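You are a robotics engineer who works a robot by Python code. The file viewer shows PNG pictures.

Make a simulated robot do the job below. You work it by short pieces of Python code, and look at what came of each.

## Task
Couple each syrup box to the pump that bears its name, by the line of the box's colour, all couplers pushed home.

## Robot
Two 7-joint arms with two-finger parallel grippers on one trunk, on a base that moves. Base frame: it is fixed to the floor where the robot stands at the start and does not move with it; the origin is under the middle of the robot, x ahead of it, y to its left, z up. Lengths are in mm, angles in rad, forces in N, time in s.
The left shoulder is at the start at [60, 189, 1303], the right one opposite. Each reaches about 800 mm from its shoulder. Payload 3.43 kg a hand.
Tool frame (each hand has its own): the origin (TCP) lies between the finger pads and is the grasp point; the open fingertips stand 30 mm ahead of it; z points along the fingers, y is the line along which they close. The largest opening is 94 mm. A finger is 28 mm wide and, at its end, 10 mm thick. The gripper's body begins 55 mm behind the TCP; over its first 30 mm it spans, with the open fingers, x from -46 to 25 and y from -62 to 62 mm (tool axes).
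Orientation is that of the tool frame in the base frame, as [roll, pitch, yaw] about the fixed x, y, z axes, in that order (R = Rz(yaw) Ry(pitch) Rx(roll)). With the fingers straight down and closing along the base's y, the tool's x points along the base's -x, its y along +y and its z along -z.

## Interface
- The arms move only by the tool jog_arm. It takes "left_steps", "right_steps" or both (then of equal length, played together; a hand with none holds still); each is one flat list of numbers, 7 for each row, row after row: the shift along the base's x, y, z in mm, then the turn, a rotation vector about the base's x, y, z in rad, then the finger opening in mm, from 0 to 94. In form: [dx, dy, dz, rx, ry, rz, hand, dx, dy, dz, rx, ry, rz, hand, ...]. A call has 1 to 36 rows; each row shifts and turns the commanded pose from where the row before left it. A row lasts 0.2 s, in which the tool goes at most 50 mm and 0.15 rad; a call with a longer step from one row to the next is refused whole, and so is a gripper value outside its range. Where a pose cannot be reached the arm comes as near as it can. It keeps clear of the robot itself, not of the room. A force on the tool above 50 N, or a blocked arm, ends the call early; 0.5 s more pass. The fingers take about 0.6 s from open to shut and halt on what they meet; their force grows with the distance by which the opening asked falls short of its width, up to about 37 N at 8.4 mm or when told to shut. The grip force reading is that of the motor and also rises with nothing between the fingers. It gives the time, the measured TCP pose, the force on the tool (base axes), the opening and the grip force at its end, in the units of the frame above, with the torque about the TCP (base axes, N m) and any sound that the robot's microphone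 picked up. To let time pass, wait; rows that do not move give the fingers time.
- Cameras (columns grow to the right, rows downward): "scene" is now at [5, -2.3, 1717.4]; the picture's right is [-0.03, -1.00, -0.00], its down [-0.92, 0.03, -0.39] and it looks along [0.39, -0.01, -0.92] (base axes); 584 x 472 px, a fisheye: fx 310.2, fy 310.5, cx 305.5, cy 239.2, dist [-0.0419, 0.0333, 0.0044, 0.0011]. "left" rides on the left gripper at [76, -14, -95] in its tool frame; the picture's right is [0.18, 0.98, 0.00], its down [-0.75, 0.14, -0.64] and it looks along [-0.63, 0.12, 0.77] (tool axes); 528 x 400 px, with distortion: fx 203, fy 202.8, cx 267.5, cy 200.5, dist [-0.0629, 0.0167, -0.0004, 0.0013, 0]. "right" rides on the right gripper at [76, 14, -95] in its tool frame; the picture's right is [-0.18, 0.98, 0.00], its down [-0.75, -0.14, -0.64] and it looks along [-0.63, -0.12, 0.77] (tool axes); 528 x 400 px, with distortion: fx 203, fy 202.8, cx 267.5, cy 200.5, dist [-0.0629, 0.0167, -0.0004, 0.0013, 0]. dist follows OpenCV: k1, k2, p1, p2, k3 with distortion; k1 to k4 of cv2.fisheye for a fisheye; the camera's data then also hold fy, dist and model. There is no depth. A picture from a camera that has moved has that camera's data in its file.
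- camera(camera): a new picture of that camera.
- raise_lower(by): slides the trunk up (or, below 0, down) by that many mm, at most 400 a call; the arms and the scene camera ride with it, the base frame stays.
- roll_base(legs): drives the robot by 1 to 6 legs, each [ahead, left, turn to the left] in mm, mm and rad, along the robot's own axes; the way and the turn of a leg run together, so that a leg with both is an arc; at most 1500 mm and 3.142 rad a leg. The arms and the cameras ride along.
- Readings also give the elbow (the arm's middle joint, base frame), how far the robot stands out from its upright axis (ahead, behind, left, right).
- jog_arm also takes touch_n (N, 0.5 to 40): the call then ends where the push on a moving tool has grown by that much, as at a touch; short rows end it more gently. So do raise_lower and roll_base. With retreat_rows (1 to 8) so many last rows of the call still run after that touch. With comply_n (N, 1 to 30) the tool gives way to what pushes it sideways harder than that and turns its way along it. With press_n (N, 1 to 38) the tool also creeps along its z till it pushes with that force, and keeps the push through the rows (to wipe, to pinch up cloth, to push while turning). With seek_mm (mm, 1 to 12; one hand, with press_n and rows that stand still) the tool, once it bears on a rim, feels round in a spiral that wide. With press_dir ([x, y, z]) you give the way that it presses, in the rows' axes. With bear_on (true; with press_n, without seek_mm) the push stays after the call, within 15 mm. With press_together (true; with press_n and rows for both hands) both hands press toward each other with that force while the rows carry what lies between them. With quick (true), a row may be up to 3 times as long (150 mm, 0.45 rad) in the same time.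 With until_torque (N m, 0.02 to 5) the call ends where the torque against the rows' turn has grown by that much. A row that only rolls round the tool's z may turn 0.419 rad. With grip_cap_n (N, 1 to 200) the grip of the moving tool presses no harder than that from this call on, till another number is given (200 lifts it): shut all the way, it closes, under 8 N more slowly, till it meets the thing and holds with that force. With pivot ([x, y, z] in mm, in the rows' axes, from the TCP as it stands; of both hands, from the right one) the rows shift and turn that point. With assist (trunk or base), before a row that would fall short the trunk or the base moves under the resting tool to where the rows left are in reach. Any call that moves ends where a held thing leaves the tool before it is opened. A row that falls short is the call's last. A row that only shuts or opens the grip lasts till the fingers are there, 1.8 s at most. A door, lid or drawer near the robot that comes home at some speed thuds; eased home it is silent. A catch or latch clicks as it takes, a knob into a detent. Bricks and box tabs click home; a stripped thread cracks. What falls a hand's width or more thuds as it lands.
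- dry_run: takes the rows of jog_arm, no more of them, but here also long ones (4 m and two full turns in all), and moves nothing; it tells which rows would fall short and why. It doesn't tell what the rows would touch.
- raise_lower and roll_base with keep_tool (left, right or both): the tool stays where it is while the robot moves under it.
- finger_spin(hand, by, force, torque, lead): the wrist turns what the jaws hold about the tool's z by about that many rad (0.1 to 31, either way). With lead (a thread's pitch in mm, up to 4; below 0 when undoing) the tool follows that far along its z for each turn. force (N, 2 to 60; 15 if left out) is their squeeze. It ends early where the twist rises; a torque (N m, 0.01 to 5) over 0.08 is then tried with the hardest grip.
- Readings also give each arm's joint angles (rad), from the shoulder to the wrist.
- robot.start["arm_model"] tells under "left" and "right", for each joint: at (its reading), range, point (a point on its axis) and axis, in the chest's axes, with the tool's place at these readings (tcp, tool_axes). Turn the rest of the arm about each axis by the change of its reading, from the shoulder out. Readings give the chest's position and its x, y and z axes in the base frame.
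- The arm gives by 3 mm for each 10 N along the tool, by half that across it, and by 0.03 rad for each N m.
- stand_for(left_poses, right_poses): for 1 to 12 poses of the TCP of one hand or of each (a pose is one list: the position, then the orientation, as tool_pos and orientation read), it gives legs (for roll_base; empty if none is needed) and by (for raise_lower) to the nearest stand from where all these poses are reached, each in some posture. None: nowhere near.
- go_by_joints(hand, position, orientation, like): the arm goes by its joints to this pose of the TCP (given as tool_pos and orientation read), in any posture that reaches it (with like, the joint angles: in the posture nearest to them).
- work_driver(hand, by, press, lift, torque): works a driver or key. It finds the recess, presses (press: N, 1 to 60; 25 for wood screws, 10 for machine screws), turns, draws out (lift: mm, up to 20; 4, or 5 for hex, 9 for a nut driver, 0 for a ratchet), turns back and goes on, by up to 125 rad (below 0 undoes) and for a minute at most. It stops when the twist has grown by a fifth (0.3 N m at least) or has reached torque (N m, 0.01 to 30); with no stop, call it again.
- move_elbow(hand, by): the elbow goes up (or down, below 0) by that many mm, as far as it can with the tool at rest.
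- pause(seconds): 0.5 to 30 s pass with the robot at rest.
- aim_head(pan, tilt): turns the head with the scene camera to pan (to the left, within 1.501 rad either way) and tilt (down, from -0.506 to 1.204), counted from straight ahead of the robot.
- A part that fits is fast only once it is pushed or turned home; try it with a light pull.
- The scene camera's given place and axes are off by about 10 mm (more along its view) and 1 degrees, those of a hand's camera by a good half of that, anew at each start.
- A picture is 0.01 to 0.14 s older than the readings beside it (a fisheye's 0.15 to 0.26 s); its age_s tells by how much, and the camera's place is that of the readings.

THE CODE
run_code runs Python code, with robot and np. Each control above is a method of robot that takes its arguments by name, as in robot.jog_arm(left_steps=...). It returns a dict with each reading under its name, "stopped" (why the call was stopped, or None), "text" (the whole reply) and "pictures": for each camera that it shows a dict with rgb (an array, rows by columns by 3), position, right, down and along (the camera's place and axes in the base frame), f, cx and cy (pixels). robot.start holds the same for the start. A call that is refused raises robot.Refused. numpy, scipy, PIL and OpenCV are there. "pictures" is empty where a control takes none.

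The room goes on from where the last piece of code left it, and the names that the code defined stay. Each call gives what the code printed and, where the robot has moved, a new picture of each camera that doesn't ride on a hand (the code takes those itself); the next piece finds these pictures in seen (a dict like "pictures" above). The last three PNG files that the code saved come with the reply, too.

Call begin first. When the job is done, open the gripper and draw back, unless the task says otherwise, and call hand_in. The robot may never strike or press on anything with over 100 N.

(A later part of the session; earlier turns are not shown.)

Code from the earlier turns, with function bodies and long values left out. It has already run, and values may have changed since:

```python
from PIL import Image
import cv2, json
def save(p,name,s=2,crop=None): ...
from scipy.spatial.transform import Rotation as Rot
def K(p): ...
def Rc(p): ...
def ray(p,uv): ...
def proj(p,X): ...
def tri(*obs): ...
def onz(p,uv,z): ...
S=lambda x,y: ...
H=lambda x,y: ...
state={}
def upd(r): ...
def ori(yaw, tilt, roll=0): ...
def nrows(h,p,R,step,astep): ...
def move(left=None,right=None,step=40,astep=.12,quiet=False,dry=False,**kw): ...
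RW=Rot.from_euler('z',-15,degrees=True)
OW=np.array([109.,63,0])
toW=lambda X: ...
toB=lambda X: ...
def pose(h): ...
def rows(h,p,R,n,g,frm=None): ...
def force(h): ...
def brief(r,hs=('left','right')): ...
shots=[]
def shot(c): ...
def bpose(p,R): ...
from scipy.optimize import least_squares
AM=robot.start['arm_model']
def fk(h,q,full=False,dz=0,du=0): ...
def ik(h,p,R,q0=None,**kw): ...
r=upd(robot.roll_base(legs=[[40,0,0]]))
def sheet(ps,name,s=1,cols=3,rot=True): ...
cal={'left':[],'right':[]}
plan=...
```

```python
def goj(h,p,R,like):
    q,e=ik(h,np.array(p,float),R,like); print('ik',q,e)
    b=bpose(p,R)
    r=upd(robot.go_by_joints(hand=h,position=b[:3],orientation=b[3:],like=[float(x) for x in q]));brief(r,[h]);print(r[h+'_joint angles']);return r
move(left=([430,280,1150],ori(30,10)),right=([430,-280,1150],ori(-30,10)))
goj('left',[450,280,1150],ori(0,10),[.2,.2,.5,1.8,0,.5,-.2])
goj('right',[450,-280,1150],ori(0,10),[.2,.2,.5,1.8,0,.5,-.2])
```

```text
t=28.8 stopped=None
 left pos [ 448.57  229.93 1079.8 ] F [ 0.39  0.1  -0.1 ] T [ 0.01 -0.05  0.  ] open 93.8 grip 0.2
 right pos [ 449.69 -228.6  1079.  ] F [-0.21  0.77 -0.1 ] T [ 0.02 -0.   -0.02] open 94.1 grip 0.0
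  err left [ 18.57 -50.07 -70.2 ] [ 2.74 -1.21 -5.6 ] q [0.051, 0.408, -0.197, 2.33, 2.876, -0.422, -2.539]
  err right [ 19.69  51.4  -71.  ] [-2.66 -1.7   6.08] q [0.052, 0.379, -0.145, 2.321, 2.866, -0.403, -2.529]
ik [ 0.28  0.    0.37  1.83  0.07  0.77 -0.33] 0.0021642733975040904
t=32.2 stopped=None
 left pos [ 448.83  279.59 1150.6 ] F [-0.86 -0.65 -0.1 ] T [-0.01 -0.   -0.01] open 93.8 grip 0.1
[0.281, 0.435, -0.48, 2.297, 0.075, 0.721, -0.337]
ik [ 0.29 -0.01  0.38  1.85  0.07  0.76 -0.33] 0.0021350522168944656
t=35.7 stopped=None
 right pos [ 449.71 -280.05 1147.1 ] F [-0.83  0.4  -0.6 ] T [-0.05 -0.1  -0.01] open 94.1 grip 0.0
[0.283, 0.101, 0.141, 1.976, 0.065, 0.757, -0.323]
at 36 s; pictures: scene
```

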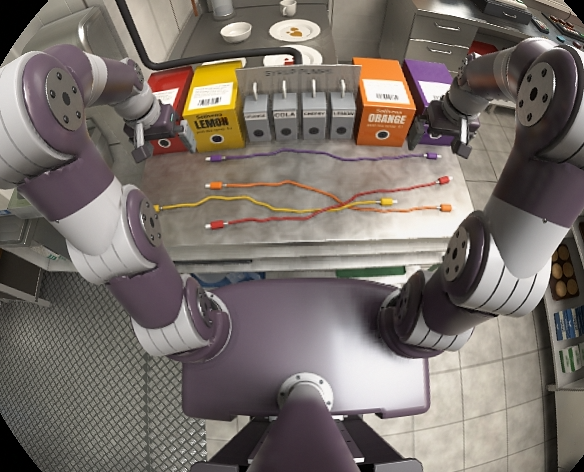

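```python
r=upd(robot.raise_lower(by=-70));brief(r)
def settle(h,p,R,tol=0.7,n=3,**kw):
    for i in range(n):
        e=np.linalg.norm(pose(h)[0]-p);ea=(pose(h)[1]*R.inv()).magnitude()
        if e<tol and ea<.006: break
        if e>15 or ea>.1: print('FAR OFF',e,ea);return False
        r=move(**{h:(p,R)},quiet=True,**kw)
        if r['stopped']: return False
    return True
def look(h,p,yw,tl):
    r=move(**{h:(p,ori(yw,tl))}); upd(robot.pause(seconds=0.5)); s=shot(h); cal[h].append(s); return s
for h,sg in(('left',1),('right',-1)):
    look(h,[530,120*sg,1020],0,25)
    look(h,[560,20*sg,990],-10*sg,25)
    look(h,[560,-40*sg,1000],10*sg,15)
    look(h,[570,200*sg,990],-20*sg,20)
    look(h,[570,410*sg,990],0,20)
    move(**{h:([480,350*sg,1080],ori(0,20))})
sheet(cal['left'][6:],'l.png');sheet(cal['right'][6:],'r.png')
```

```text
t=37.1 stopped=None
 left pos [ 449.85  280.8  1080.5 ] F [0.48 0.13 0.2 ] T [ 0.01 -0.03  0.  ] open 93.8 grip 0.1
 right pos [ 450.37 -280.6  1081.  ] F [-0.61 -0.06 -0.2 ] T [ 0.05  0.01 -0.01] open 94.1 grip 0.1
t=38.5 stopped=None
 left pos [ 529.93  118.7  1020.9 ] F [ 0.21 -0.77  0.2 ] T [-0.01  0.02 -0.01] open 93.8 grip 0.1
  err left [-0.07 -1.3   0.9 ] [ 0.24  0.42 -0.11] q [-0.202, 0.572, -0.374, 2.251, -0.302, 0.281, 0.466]
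t=40.0 stopped=None
 left pos [560.49  17.05 990.9 ] F [-0.12  0.07  0.8 ] T [-0.01 -0.01  0.  ] open 93.8 grip 0.0
  err left [ 0.49 -2.95  0.9 ] [-0.11 -0.14 -0.23] q [-0.394, 0.749, -0.347, 2.04, -0.319, 0.281, 0.501]
t=42.2 stopped=None
 left pos [559.87 -35.92 998.8 ] F [ 0.29  0.08 -0.4 ] T [-0.01 -0.02  0.01] open 93.8 grip 0.0
  err left [-0.13  4.08 -1.2 ] [ 0.32 -0.01  0.18] q [-0.525, 0.894, -0.387, 1.716, -0.258, 0.733, 0.873]
t=44.9 stopped=None
 left pos [570.57 201.96 987.5 ] F [ 0.39  0.1  -0.3 ] T [-0.    0.01  0.06] open 93.8 grip 0.0
  err left [ 0.57  1.96 -2.5 ] [ 0.03 -0.01  0.03] q [0.091, 0.712, -0.279, 1.997, 0.374, 0.417, -0.766]
t=47.8 stopped=None
 left pos [568.58 412.62 991.  ] F [-0.32  0.02  0.2 ] T [ 0.03 -0.03  0.02] open 93.8 grip 0.0
  err left [-1.42  2.62  1.  ] [-0.03  0.18  0.23] q [0.506, 0.831, -0.272, 1.724, 0.309, 0.574, -0.745]
t=49.7 stopped=None
 left pos [ 481.73  346.9  1079.2 ] F [0.51 0.03 1.  ] T [-0.02 -0.01  0.03] open 93.8 grip 0.1
  err left [ 1.73 -3.1  -0.8 ] [-0.14 -0.23 -0.33] q [0.473, 0.394, -0.274, 2.114, 0.288, 0.613, -0.696]
t=51.8 stopped=None
 right pos [ 532.25 -118.27 1019.3 ] F [ 0.09  0.44 -0.4 ] T [-0.03  0.01 -0.03] open 94.1 grip 0.0
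  err right [ 2.25  1.73 -0.7 ] [ 0.03 -0.04  0.37] q [-0.199, 0.239, 0.276, 1.911, -0.288, 0.297, 0.459]
t=53.5 stopped=None
 right pos [559.26 -23.97 990.4 ] F [ 0.03 -0.1   1.  ] T [-0.    0.01  0.  ] open 94.1 grip 0.1
  err right [-0.74 -3.97  0.4 ] [ 0.14 -0.02 -0.53] q [-0.379, 0.428, 0.271, 1.719, -0.291, 0.309, 0.476]
t=55.2 stopped=None
 right pos [558.15  39.3  999.8 ] F [-0.03  0.1   0.3 ] T [ 0.01 -0.02  0.  ] open 94.1 grip 0.1
  err right [-1.85 -0.7  -0.2 ] [0.03 0.04 0.05] q [-0.531, 0.62, 0.161, 1.417, -0.246, 0.757, 0.873]
t=57.7 stopped=None
 right pos [ 566.6  -197.79  990.3 ] F [ 0.33 -0.84 -0.1 ] T [-0.02  0.03 -0.01] open 94.1 grip 0.3
  err right [-3.4   2.21  0.3 ] [ 0.04 -0.04 -0.03] q [0.086, 0.398, 0.302, 1.693, 0.335, 0.452, -0.71]
t=60.6 stopped=None
 right pos [ 569.79 -409.07  988.7 ] F [-0.04 -0.63 -0.3 ] T [-0.02  0.03  0.03] open 94.1 grip 0.2
  err right [-0.21  0.93 -1.3 ] [-0.14  0.    0.25] q [0.508, 0.565, 0.246, 1.459, 0.305, 0.581, -0.738]
t=62.3 stopped=None
 right pos [ 480.64 -349.51 1081.4 ] F [ 0.24 -0.14  0.4 ] T [-0.01 -0.    0.01] open 94.1 grip 0.1
  err right [0.64 0.49 1.4 ] [ 0.09 -0.17 -0.36] q [0.48, 0.115, 0.255, 1.833, 0.265, 0.641, -0.658]
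at 62 s; pictures: scene, l.png, r.png
```

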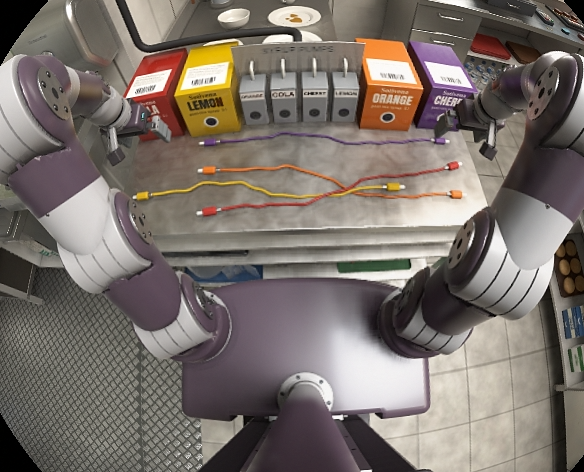

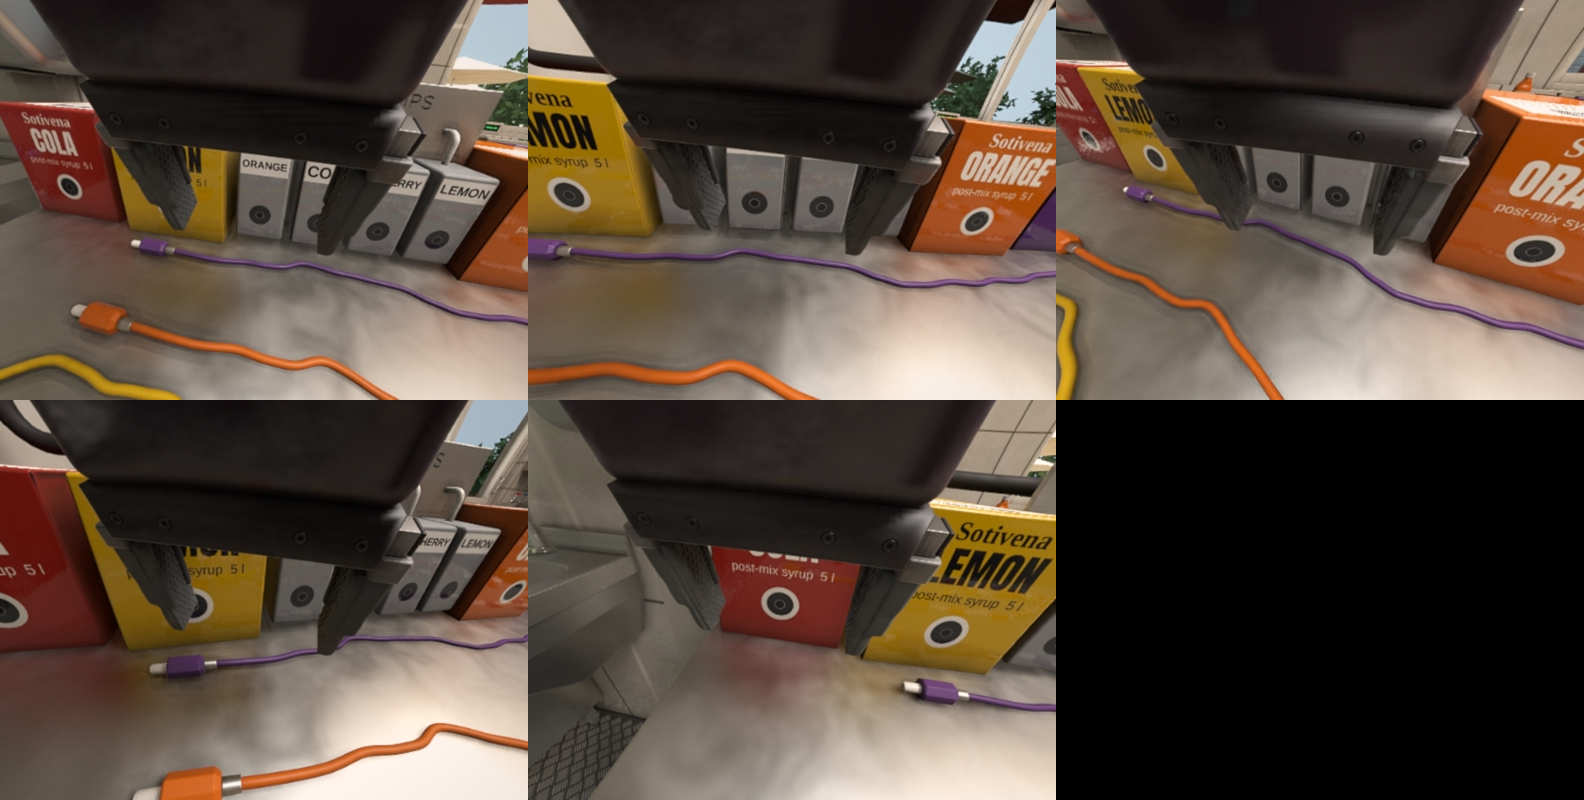

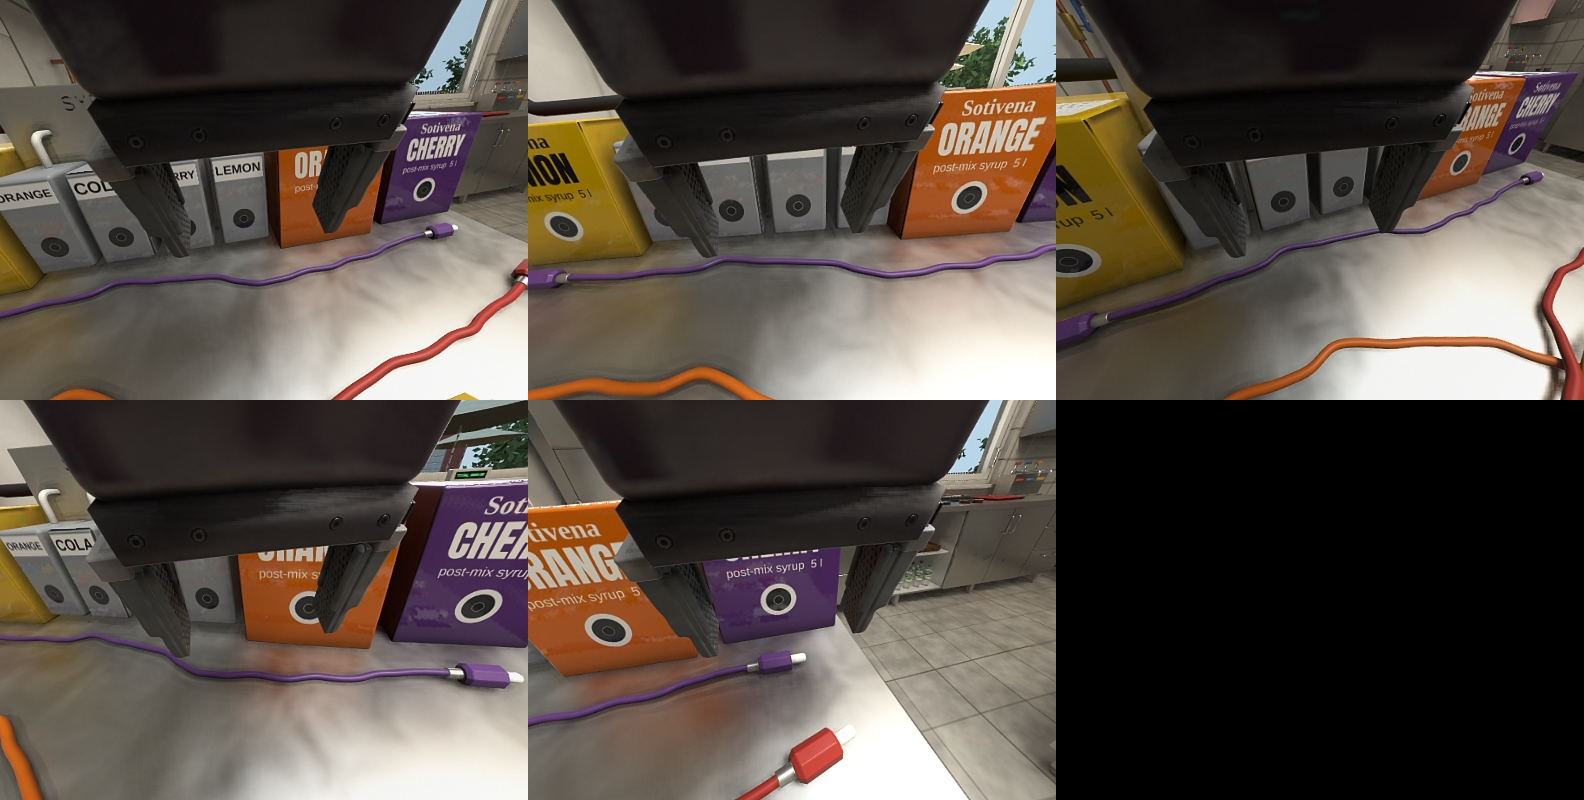

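```python
SK={'bCOLA':[880.6,309.6,925],'bLEMON':[827,134.5,925],'pORANGE':[783,18,930],'pCOLA':[762.9,-60.2,930],'pCHERRY':[746,-138,930],'pLEMON':[726,-217,930],'bORANGE':[688,-334,928],'bCHERRY':[660.8,-515.6,925]}
SK={k:toW(v) for k,v in SK.items()};print(SK)
SY={k:0. for k in SK}
def rect(p,C,e1,e2,half=35,res=0.5,half2=None):
    half2=half2 or half
    xs=np.arange(-half,half+1e-6,res);ys=np.arange(-half2,half2+1e-6,res);X,Y=np.meshgrid(xs,ys)
    P=np.array(C,float)+X[...,None]*np.array(e1,float)+Y[...,None]*np.array(e2,float)
    uv=proj(p,P.reshape(-1,3)).reshape(X.shape+(2,)).astype(np.float32)
    cc=(P-p['position'])@Rc(p)
    bad=(cc[...,2]<5)|(np.hypot(cc[...,0],cc[...,1])>2.1*cc[...,2]);uv[bad]=-50
    return cv2.remap(p['rgb'],uv[...,0],uv[...,1],cv2.INTER_CUBIC)
def faxes(k):
    y=np.radians(SY[k]);return np.array([np.sin(y),-np.cos(y),0]),np.array([0,0,-1.])
allc=cal['left']+cal['right']
def grid(name):
    rowsI=[]
    for k in SK:
        rowsI.append(np.hstack([rect(p,SK[k],*faxes(k),half=35,res=1) for p in allc]))
    im=np.vstack(rowsI);Image.fromarray(im).save(name)
grid('g.png')
```

```text
{'bCOLA': array([681.48, 437.9 , 925.  ]), 'bLEMON': array([675.03, 254.9 , 925.  ]), 'pORANGE': array([662.68, 130.98, 930.  ]), 'pCOLA': array([663.51,  50.24, 930.  ]), 'pCHERRY': array([667.32, -29.28, 930.  ]), 'pLEMON': array([ 668.45, -110.77,  930.  ]), 'bORANGE': array([ 662.02, -233.62,  928.  ]), 'bCHERRY': array([ 682.75, -416.07,  925.  ])}
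at 62 s; pictures: g.png
```

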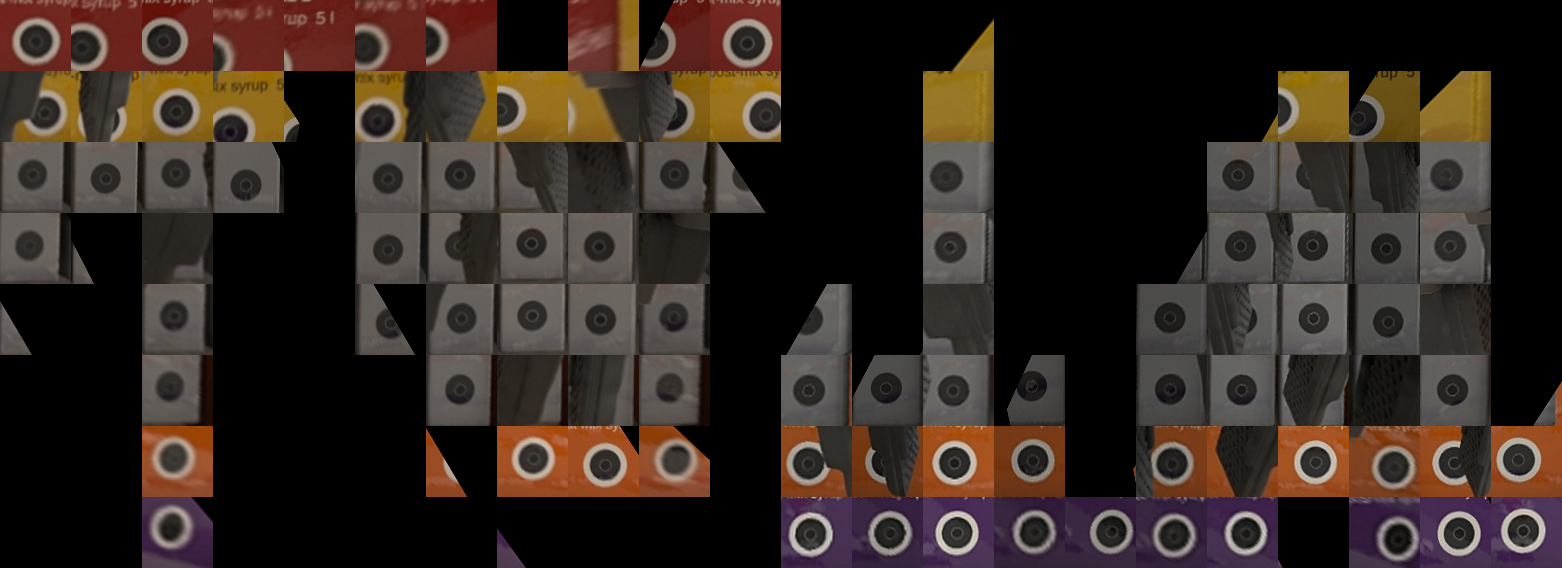

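```python
from scipy import ndimage as ndi
def findsock(p,k,half=45,need=.85):
    res=.5;e1,e2=faxes(k)
    im=rect(p,SK[k],e1,e2,half=half,res=res).astype(float);g=im.max(2) if False else im.mean(2)
    n=g.shape[0];yy,xx=np.mgrid[-42:43,-42:43];rr=np.hypot(xx,yy)*res
    T=np.where(rr<15,0.,1.).astype(np.float32);M=(rr<20.5).astype(np.float32)
    sc=cv2.matchTemplate(g.astype(np.float32),T,cv2.TM_CCOEFF_NORMED,mask=M);sc[~np.isfinite(sc)]=-1;sc[sc>1.01]=-1
    j,i=np.unravel_index(sc.argmax(),sc.shape)
    if sc.max()<.55: return None
    c0=np.array([i+42,j+42.])
    for it in range(2):
        th=np.linspace(0,2*np.pi,72,endpoint=False);rs=np.arange(11,19.1,.1)/res
        pr=ndi.map_coordinates(g,[c0[1]+np.outer(np.sin(th),rs),c0[0]+np.outer(np.cos(th),rs)],order=1)
        d=ndi.gaussian_filter1d(pr,6,axis=1,order=1);ii=d.argmax(1);st=d.max(1)
        ok=(st>.4*np.median(st))&(ii>2)&(ii<len(rs)-3)
        if ok.sum()<30: return None
        A=np.c_[np.ones(72),np.cos(th),np.sin(th),np.cos(2*th),np.sin(2*th)];R_=rs[ii]*res
        s=least_squares(lambda x:A[ok]@x-R_[ok],[15,0,0,0,0],loss='cauchy',f_scale=.3).x
        inl=(ok&(np.abs(A@s-R_)<.6)).mean()
        c0=c0+s[1:3]/res
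    if inl<need: return None
    X=SK[k]+(c0[0]*res-half)*e1+(c0[1]*res-half)*e2
    return proj(p,X),X,s[0],inl
MT={'left':np.zeros(7),'right':np.zeros(7)}
def fix(p,m=None):
    m=MT[p['cam']] if m is None else m
    o,R=p['raw'];R2=R@Rot.from_rotvec(m[3:6]/1000).as_matrix()
    p['position']=o+R@m[:3];p['right'],p['down'],p['along']=R2.T
    if 'f0' not in p: p['f0']=(p['f'],p['fy'])
    p['f'],p['fy']=p['f0'][0]*(1+m[6]/1000),p['f0'][1]*(1+m[6]/1000)
    return p
def collect(half,need=.85):
    obs=[]
    for p in allc:
        for k in SK:
            f=findsock(p,k,half,need)
            if f is not None: obs.append((p,k,f[0],f[2]))
    return obs
def BA(obs,extra=[],nx=0,X0=None):
    ks=list(SK)
    def f(x):
        for p in allc: fix(p,x[:7] if p['cam']=='left' else x[7:14])
        out=[proj(p,x[14+3*ks.index(k):17+3*ks.index(k)])-uv for p,k,uv,_ in obs]
        w=np.array([.1,.1,.1,.05,.05,.05,.2])
        return np.r_[np.concatenate(out),x[:7]*w,x[7:14]*w]
    s=least_squares(f,np.r_[MT['left'],MT['right'],np.concatenate([SK[k] for k in ks])],loss='soft_l1',f_scale=.7)
    f(s.x);MT['left'],MT['right']=s.x[:7],s.x[7:14]
    for i,k in enumerate(ks): SK[k]=s.x[14+3*i:17+3*i]
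    e=np.linalg.norm(s.fun[:-14].reshape(-1,2),axis=1)
    print(len(obs),'median',np.median(e),'max',e.max(),MT);
    for k in ks: print(k,SK[k],sum(o[1]==k for o in obs),np.median([o[3] for o in obs if o[1]==k]))
    return e
for half in(45,35,32):
    obs=collect(half);e=BA(obs)
grid('g.png')
```

```text
63 median 0.5208466703893713 max 1.5489220375902104 {'left': array([ -2.66,   1.72,  -4.01,   8.72, -13.28,  -3.05,   0.99]), 'right': array([ -1.06,  -0.96,  -4.58, -13.07, -11.79,  -6.04,   0.35])}
bCOLA [649.42 424.51 937.57] 4 16.91096336071359
bLEMON [643.15 249.87 937.66] 4 16.481923692485513
pORANGE [656.97 126.04 935.84] 10 15.050071277875468
pCOLA [658.79  45.54 936.31] 9 15.172300377542623
pCHERRY [660.68 -34.11 935.84] 8 15.058814992953296
pLEMON [ 662.69 -114.55  935.39] 9 15.30043251225345
bORANGE [ 651.85 -236.25  935.35] 10 15.528674624531497
bCHERRY [ 669.63 -415.48  935.46] 9 15.555822353167972
code13:9: RuntimeWarning: overflow encountered in cast
  uv=proj(p,P.reshape(-1,3)).reshape(X.shape+(2,)).astype(np.float32)
69 median 0.5000835148193323 max 1.6805963310868188 {'left': array([ -3.61,   1.32,  -4.62,   8.29, -10.89,  -4.04,  -0.48]), 'right': array([ -1.41,  -1.28,  -4.67, -14.21, -11.88,  -6.1 ,   0.26])}
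bCOLA [648.36 424.12 937.17] 6 14.778390446240639
bLEMON [644.43 248.66 937.  ] 8 14.943438180480005
pORANGE [656.78 125.48 935.87] 10 14.86412466027204
pCOLA [658.7   45.17 936.31] 9 14.984505243705042
pCHERRY [660.34 -34.53 935.88] 8 14.849771652821985
pLEMON [ 662.46 -114.96  935.44] 9 15.118944183770406
bORANGE [ 651.67 -236.68  935.42] 10 15.105186648180954
bCHERRY [ 669.48 -415.85  935.5 ] 9 14.966733057619685
70 median 0.4964105140460324 max 1.673903059405226 {'left': array([ -3.59,   1.39,  -4.58,   8.71, -10.8 ,  -3.99,  -0.51]), 'right': array([ -1.4 ,  -1.33,  -4.63, -14.13, -11.84,  -6.09,   0.25])}
bCOLA [648.41 424.21 937.18] 7 14.775791314881
bLEMON [644.43 248.7  936.94] 8 15.104366415280301
pORANGE [656.79 125.52 935.81] 10 14.879303236959553
pCOLA [658.7   45.21 936.24] 9 14.976437397345931
pCHERRY [660.35 -34.49 935.82] 8 14.86317431757071
pLEMON [ 662.49 -114.91  935.35] 9 15.114102746309214
bORANGE [ 651.69 -236.65  935.34] 10 15.09576509489896
bCHERRY [ 669.49 -415.81  935.43] 9 14.983828213072064
at 62 s; pictures: g.png
```

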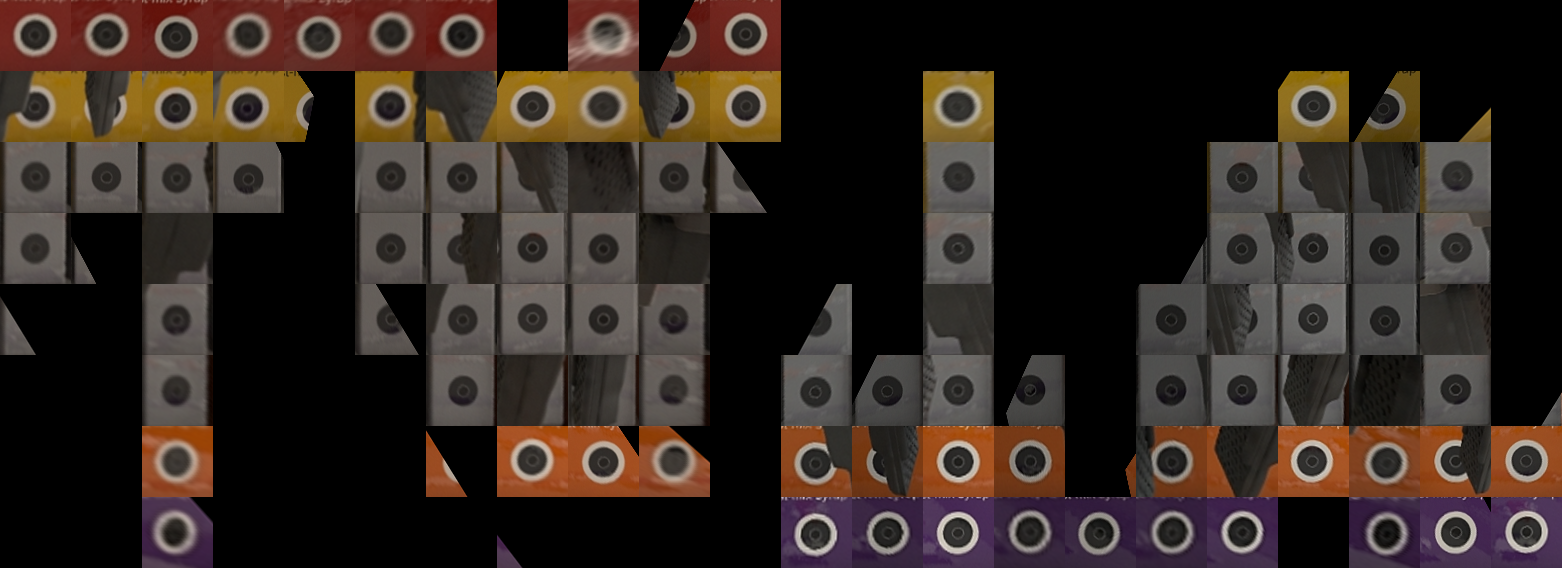

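```python
from PIL import ImageDraw
def view(p,C,e1,e2,half,half2,res,gridmm=10,gain=1.,lab=None):
    im=Image.fromarray(np.clip(rect(p,C,e1,e2,half,res,half2)*gain,0,255).astype(np.uint8));d=ImageDraw.Draw(im)
    for x in np.arange(-(half//gridmm)*gridmm,half+1,gridmm):
        for y in np.arange(-(half2//gridmm)*gridmm,half2+1,gridmm):
            px,py=(x+half)/res,(y+half2)/res;s=3 if(x==0 or y==0) else 1
            d.line([px-s,py,px+s,py],fill=(0,255,255));d.line([px,py-s,px,py+s],fill=(0,255,255))
    d.text((3,3),lab or str(p['id']),fill=(0,255,0));return im
def top(p,C,half=50,half2=30,res=.25,**kw): return view(p,C,[0,-1,0],[-1,0,0],half,half2,res,**kw)
def mont(ims,name,cols=3):
    w=max(i.width for i in ims);h=max(i.height for i in ims)
    M=Image.new('RGB',((w+4)*cols,(h+4)*((len(ims)+cols-1)//cols)))
    for k,i in enumerate(ims): M.paste(i,(k%cols*(w+4),k//cols*(h+4)))
    M.save(name)
L=cal['left'];Rr=cal['right']
def R180(p,x,y): return (527-x,399-y)
X,e=tri((L[0],R180(0,357,273)),(L[1],R180(0,837-528,286)),(L[2],R180(0,1267-1056,277)),(L[9],R180(0,184,266)),(L[10],R180(0,938-528,292)));print(X,e)
mont([top(L[i],X) for i in(0,1,2,3,4,5,6,9,10)],'a.png')
X2,e=tri((Rr[0],R180(0,250,258)),(Rr[2],R180(0,1480-1056,282)),(Rr[4],R180(0,677-528,261)),(Rr[10],R180(0,773-528,261)));print(X2,e)
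mont([top(Rr[i],X2) for i in(0,1,2,3,4,5,6,9,10)],'b.png')
```

```text
[601.26 255.97 896.08] [0.39 1.83 1.11 0.9  0.52]
[ 614.58 -401.1   891.56] [2.65 1.08 0.47 2.54]
at 62 s; pictures: a.png, b.png
```

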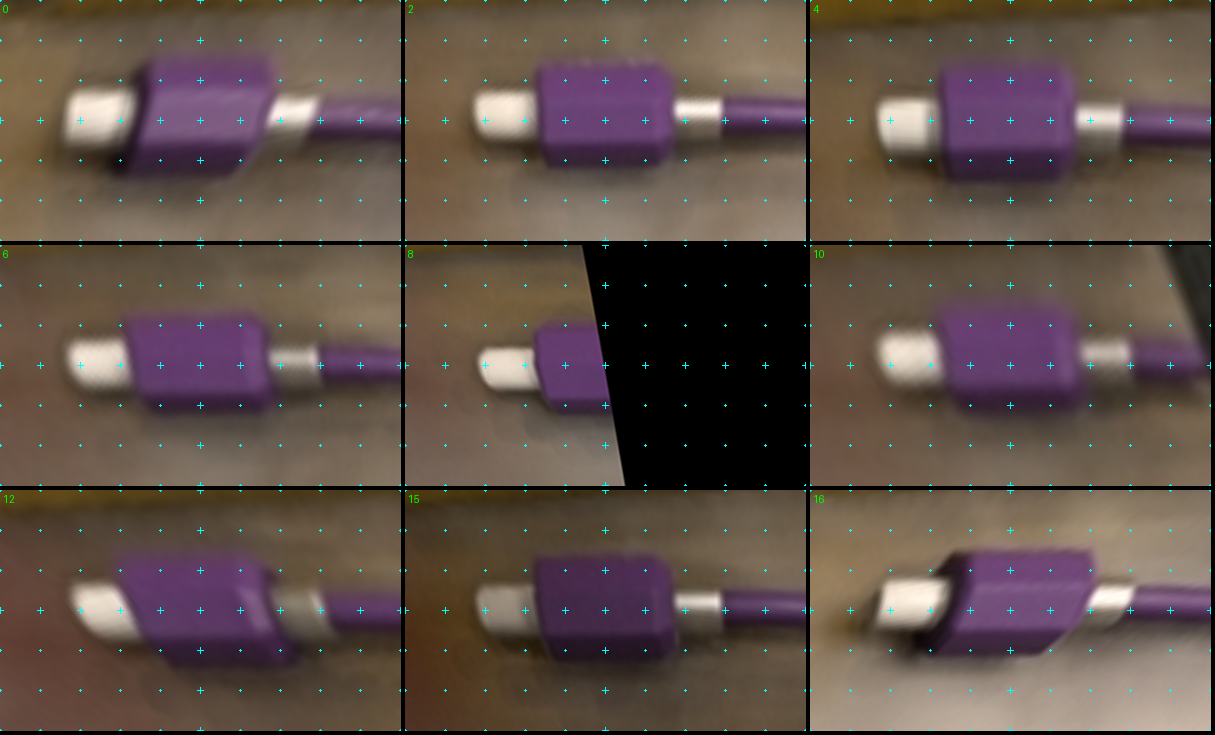

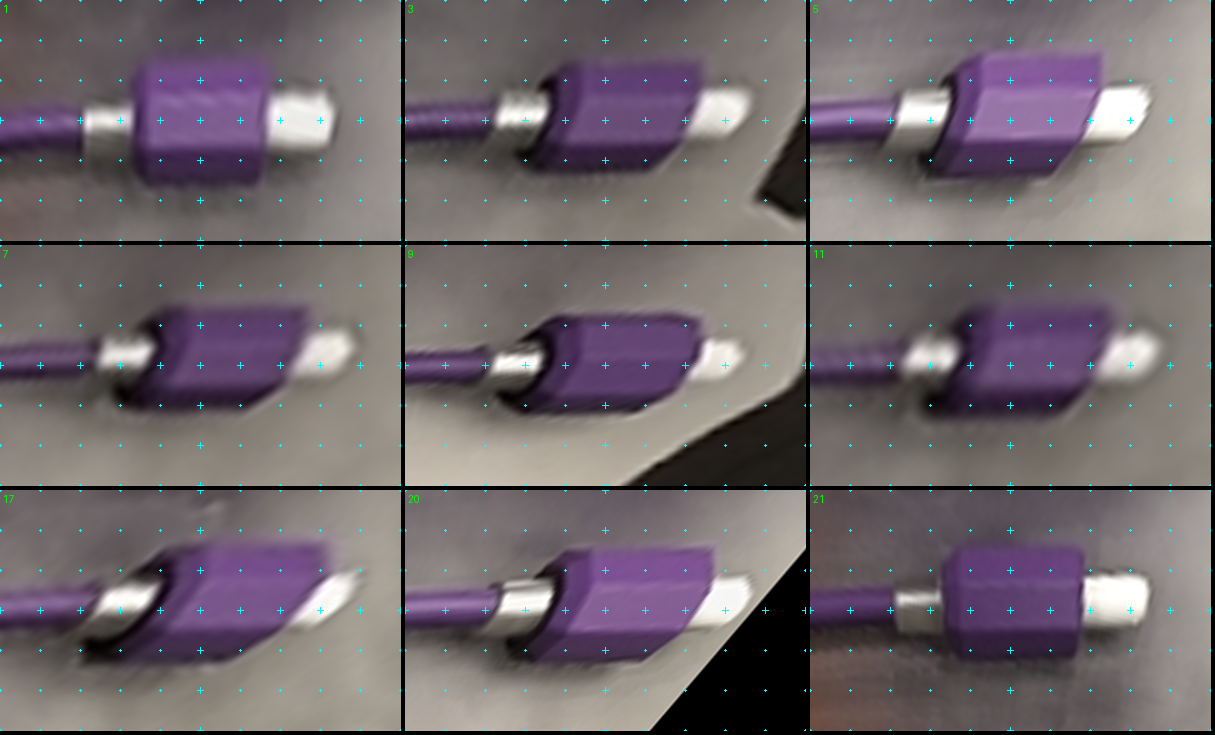

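```python
ims=[]
for k,ps_ in(('bCOLA',(L[0],L[1],L[10])),('bLEMON',(L[2],L[9],L[10])),('bORANGE',(Rr[2],Rr[7],Rr[9])),('bCHERRY',(Rr[0],Rr[2],Rr[10]))):
    for p in ps_: ims.append(top(p,[SK[k][0],SK[k][1],885.5],half=100,half2=40,res=.4,gain=1.4,lab=k+str(p['id'])))
mont(ims,'a.png')
ims=[]
for k,ps_ in(('bCOLA',(L[0],L[2])),('bLEMON',(L[2],L[7])),('bORANGE',(Rr[2],Rr[7])),('bCHERRY',(Rr[2],Rr[9]))):
    for p in ps_: ims.append(view(p,SK[k]+[0,0,40],*faxes(k),half=100,half2=110,res=.55,gain=1.3,lab=k+str(p['id'])))
mont(ims,'b.png',4)
```

```text
at 62 s; pictures: a.png, b.png
```

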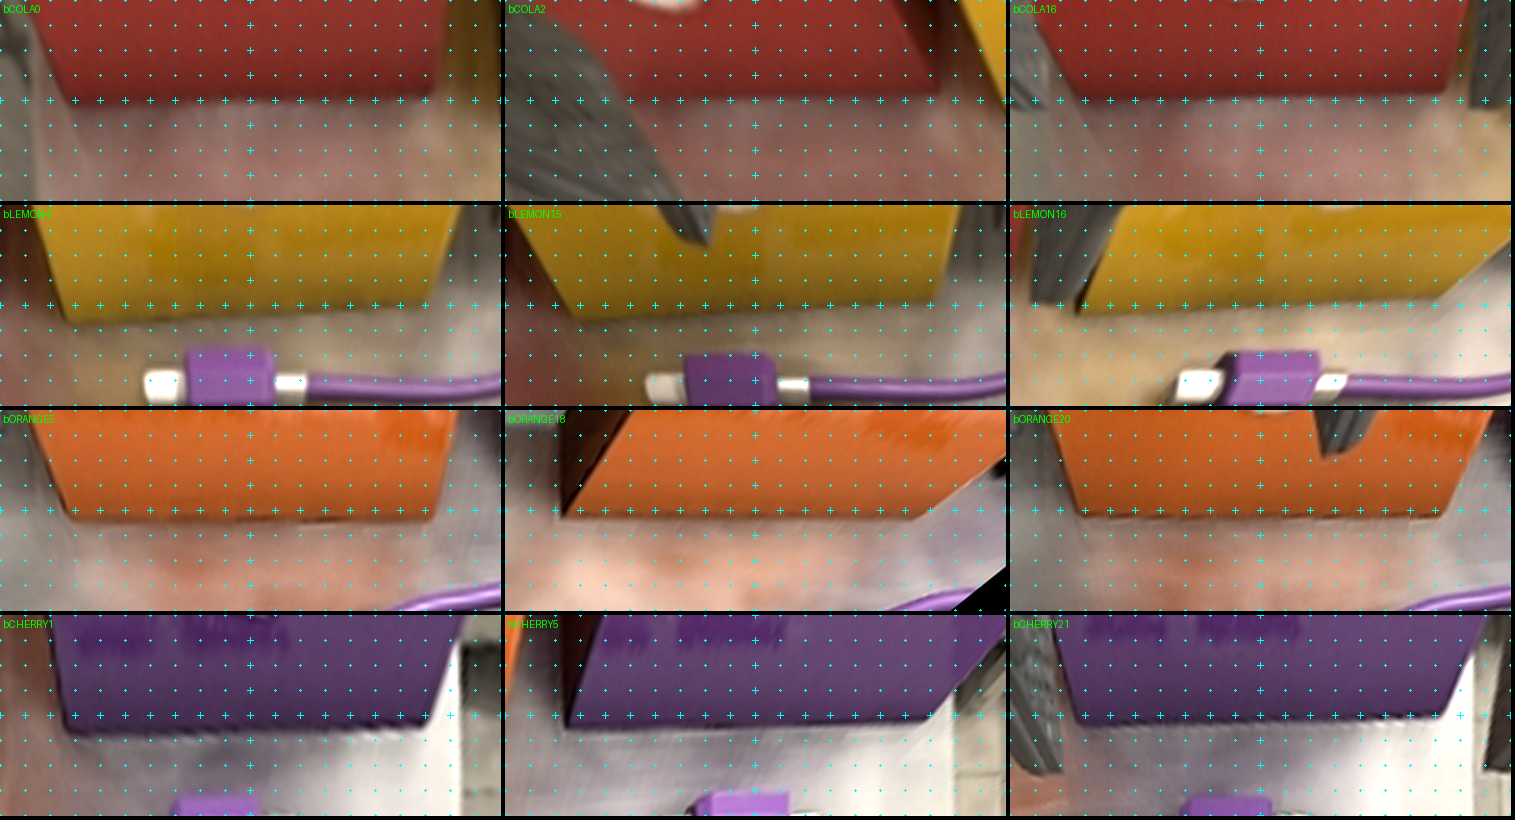

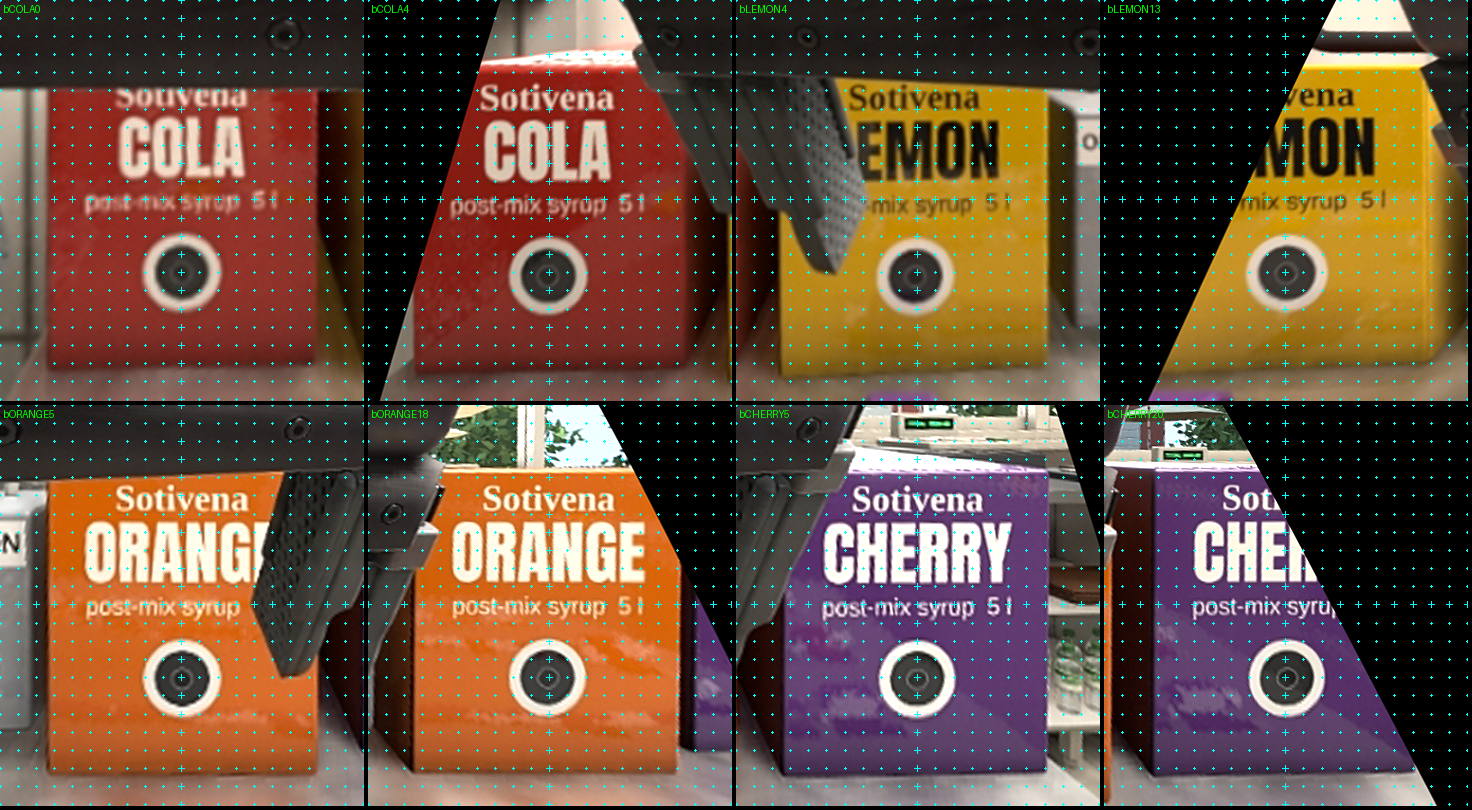

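```python
SY.update(bCOLA=1.6,bLEMON=2.7,bORANGE=0.3,bCHERRY=1.6,pORANGE=1.4,pCOLA=1.4,pCHERRY=1.4,pLEMON=1.4)
_shot=shot
def shot(c):
    p=_shot(c)
    return fix(p) if c!='scene' else p
move(left=([540,120,1000],ori(0,25),30),right=([520,-50,1030],ori(90,20)),dry=True)
move(left=([540,120,1000],ori(0,25),30),right=([520,-50,1030],ori(90,20)))
upd(robot.pause(seconds=.5))
a=shot('left');b=shot('right');sheet([a,b],'a.png',1.6,2)
def toolview(p,h,y=0,half=90,half2=90,res=.25,C=(0,0,0),**kw):
    P,R=pose(h);M=R.as_matrix()
    return view(p,P+M@(np.array(C)+[0,y,0]),M[:,0],M[:,2],half,half2,res,**kw)
toolview(b,'left',y=-20,half=110,half2=110,C=(20,0,-50),gain=1.8).save('b.png')
```

```text
every row is in reach
t=66.1 stopped=None
 left pos [ 541.03  117.85 1001.1 ] F [ 0.53  0.35 -0.5 ] T [0.01 0.01 0.01] open 29.7 grip 0.0
 right pos [ 519.67  -52.39 1030.7 ] F [ 0.59 -0.26  0.6 ] T [-0.01  0.03  0.01] open 94.1 grip 0.0
  err left [ 1.03 -2.15  1.1 ] [-0.08 -0.1   0.37] q [-0.199, 0.518, -0.122, 2.114, -0.398, 0.218, 0.571]
  err right [-0.33 -2.39  0.7 ] [-0.18  0.36  0.16] q [-0.159, 0.386, 0.298, 1.538, 0.435, 0.911, -1.674]
at 67 s; pictures: scene, a.png, b.png
```

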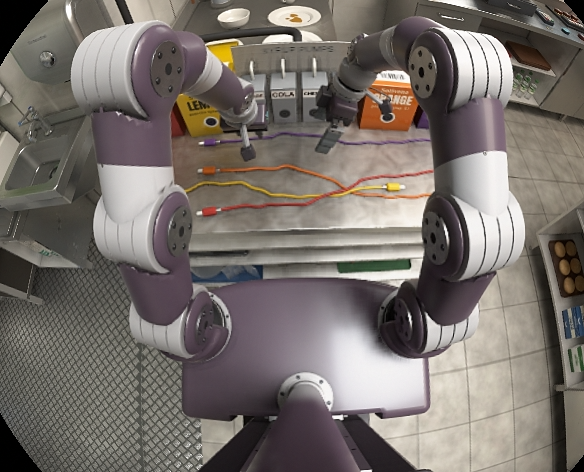

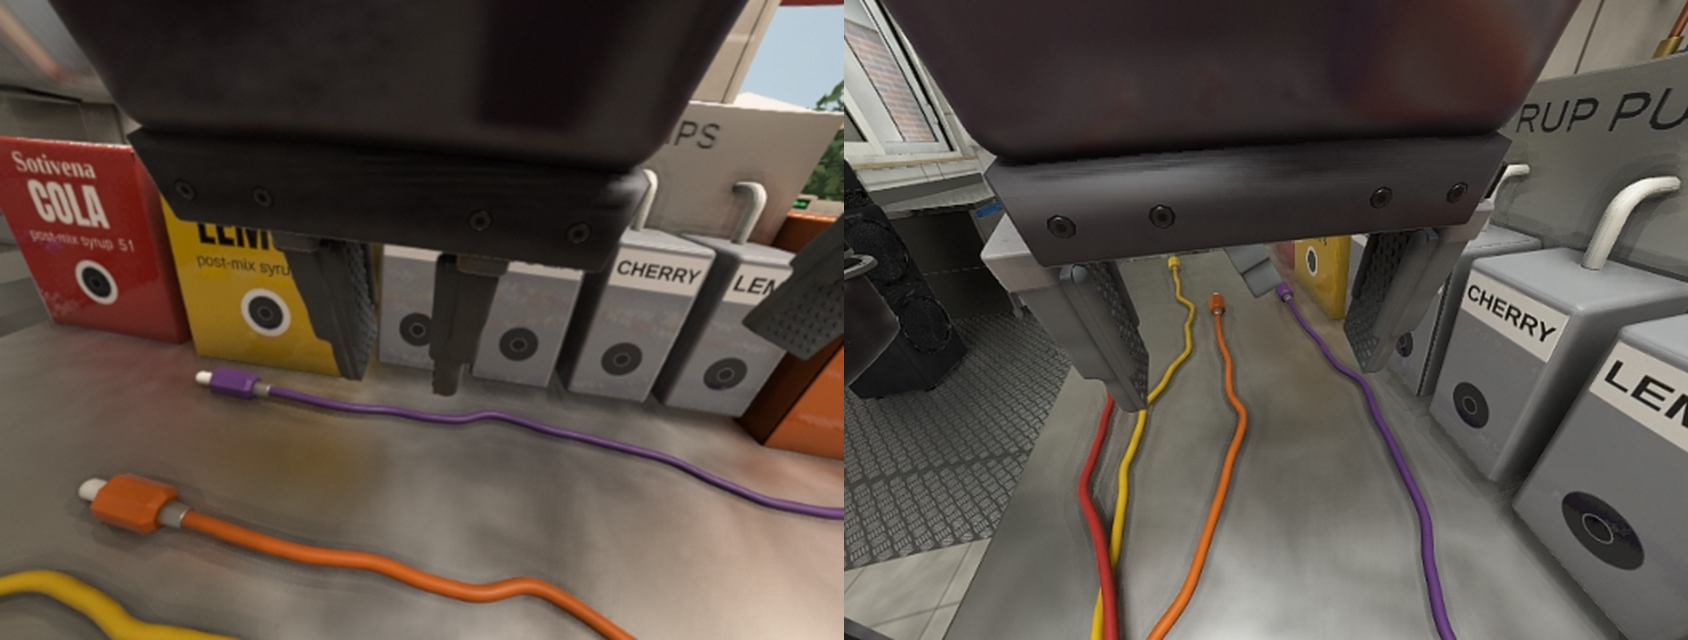

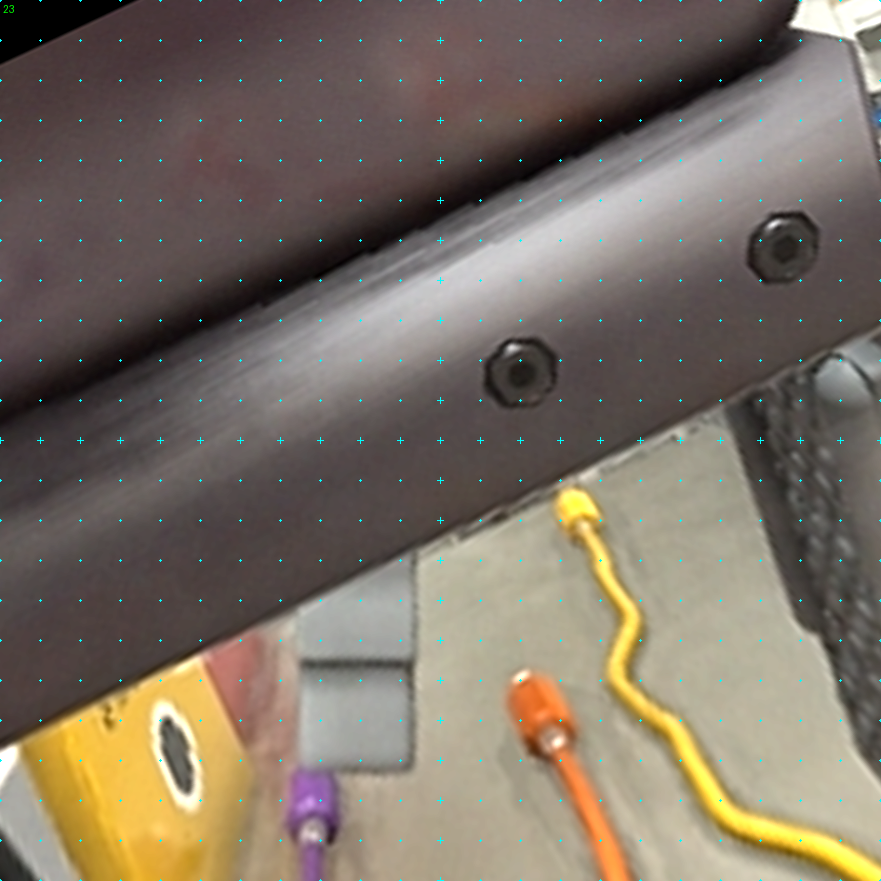

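```python
print('rail ends (tool)')
P,R=a['tool']
for uv in((527-160/1.6,399-190/1.6),(527-610/1.6,399-270/1.6),(527-130/1.6,399-133/1.6),(527-650/1.6,399-172/1.6)):
    o,d=ray(a,uv);o=R.inv().apply(o-P);d=R.inv().apply(d);print(o+d*(25-o[0])/d[0])
PARK={'left':([400,420,1080],ori(0,20)),'right':([400,-420,1080],ori(0,20))}
move(left=PARK['left']+(60,),right=PARK['right']+(60,))
upd(robot.pause(seconds=.5))
c=shot('scene');print(proj(c,np.array(list(SK.values()))))
save(c,'s.png',4,(100,30,520,260))
```

```text
rail ends (tool)
[ 25.    47.26 -63.94]
[ 25.   -46.64 -57.26]
[ 25.    46.03 -75.52]
[ 25.   -43.89 -76.71]
t=70.0 stopped=None
 left pos [ 400.13  420.39 1076.2 ] F [ 0.3  -0.33  0.3 ] T [ 0.    0.   -0.01] open 59.9 grip 0.0
 right pos [ 400.81 -420.18 1083.  ] F [-0.3  -0.81 -0.4 ] T [-0.01  0.03  0.01] open 60.0 grip 0.0
  err left [ 0.13  0.39 -3.8 ] [ 0.09 -0.05 -0.13] q [0.792, 0.281, -0.141, 2.149, 0.421, 0.644, -1.114]
  err right [ 0.81 -0.18  3.  ] [-0.57 -0.17  0.26] q [0.789, 0.014, 0.321, 1.894, 0.384, 0.691, -1.058]
[[153.1  130.27]
 [208.45 124.19]
 [252.46 117.71]
 [281.87 115.63]
 [311.37 114.63]
 [340.82 114.31]
 [384.56 118.55]
 [440.61 118.94]]
at 71 s; pictures: scene, s.png
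```

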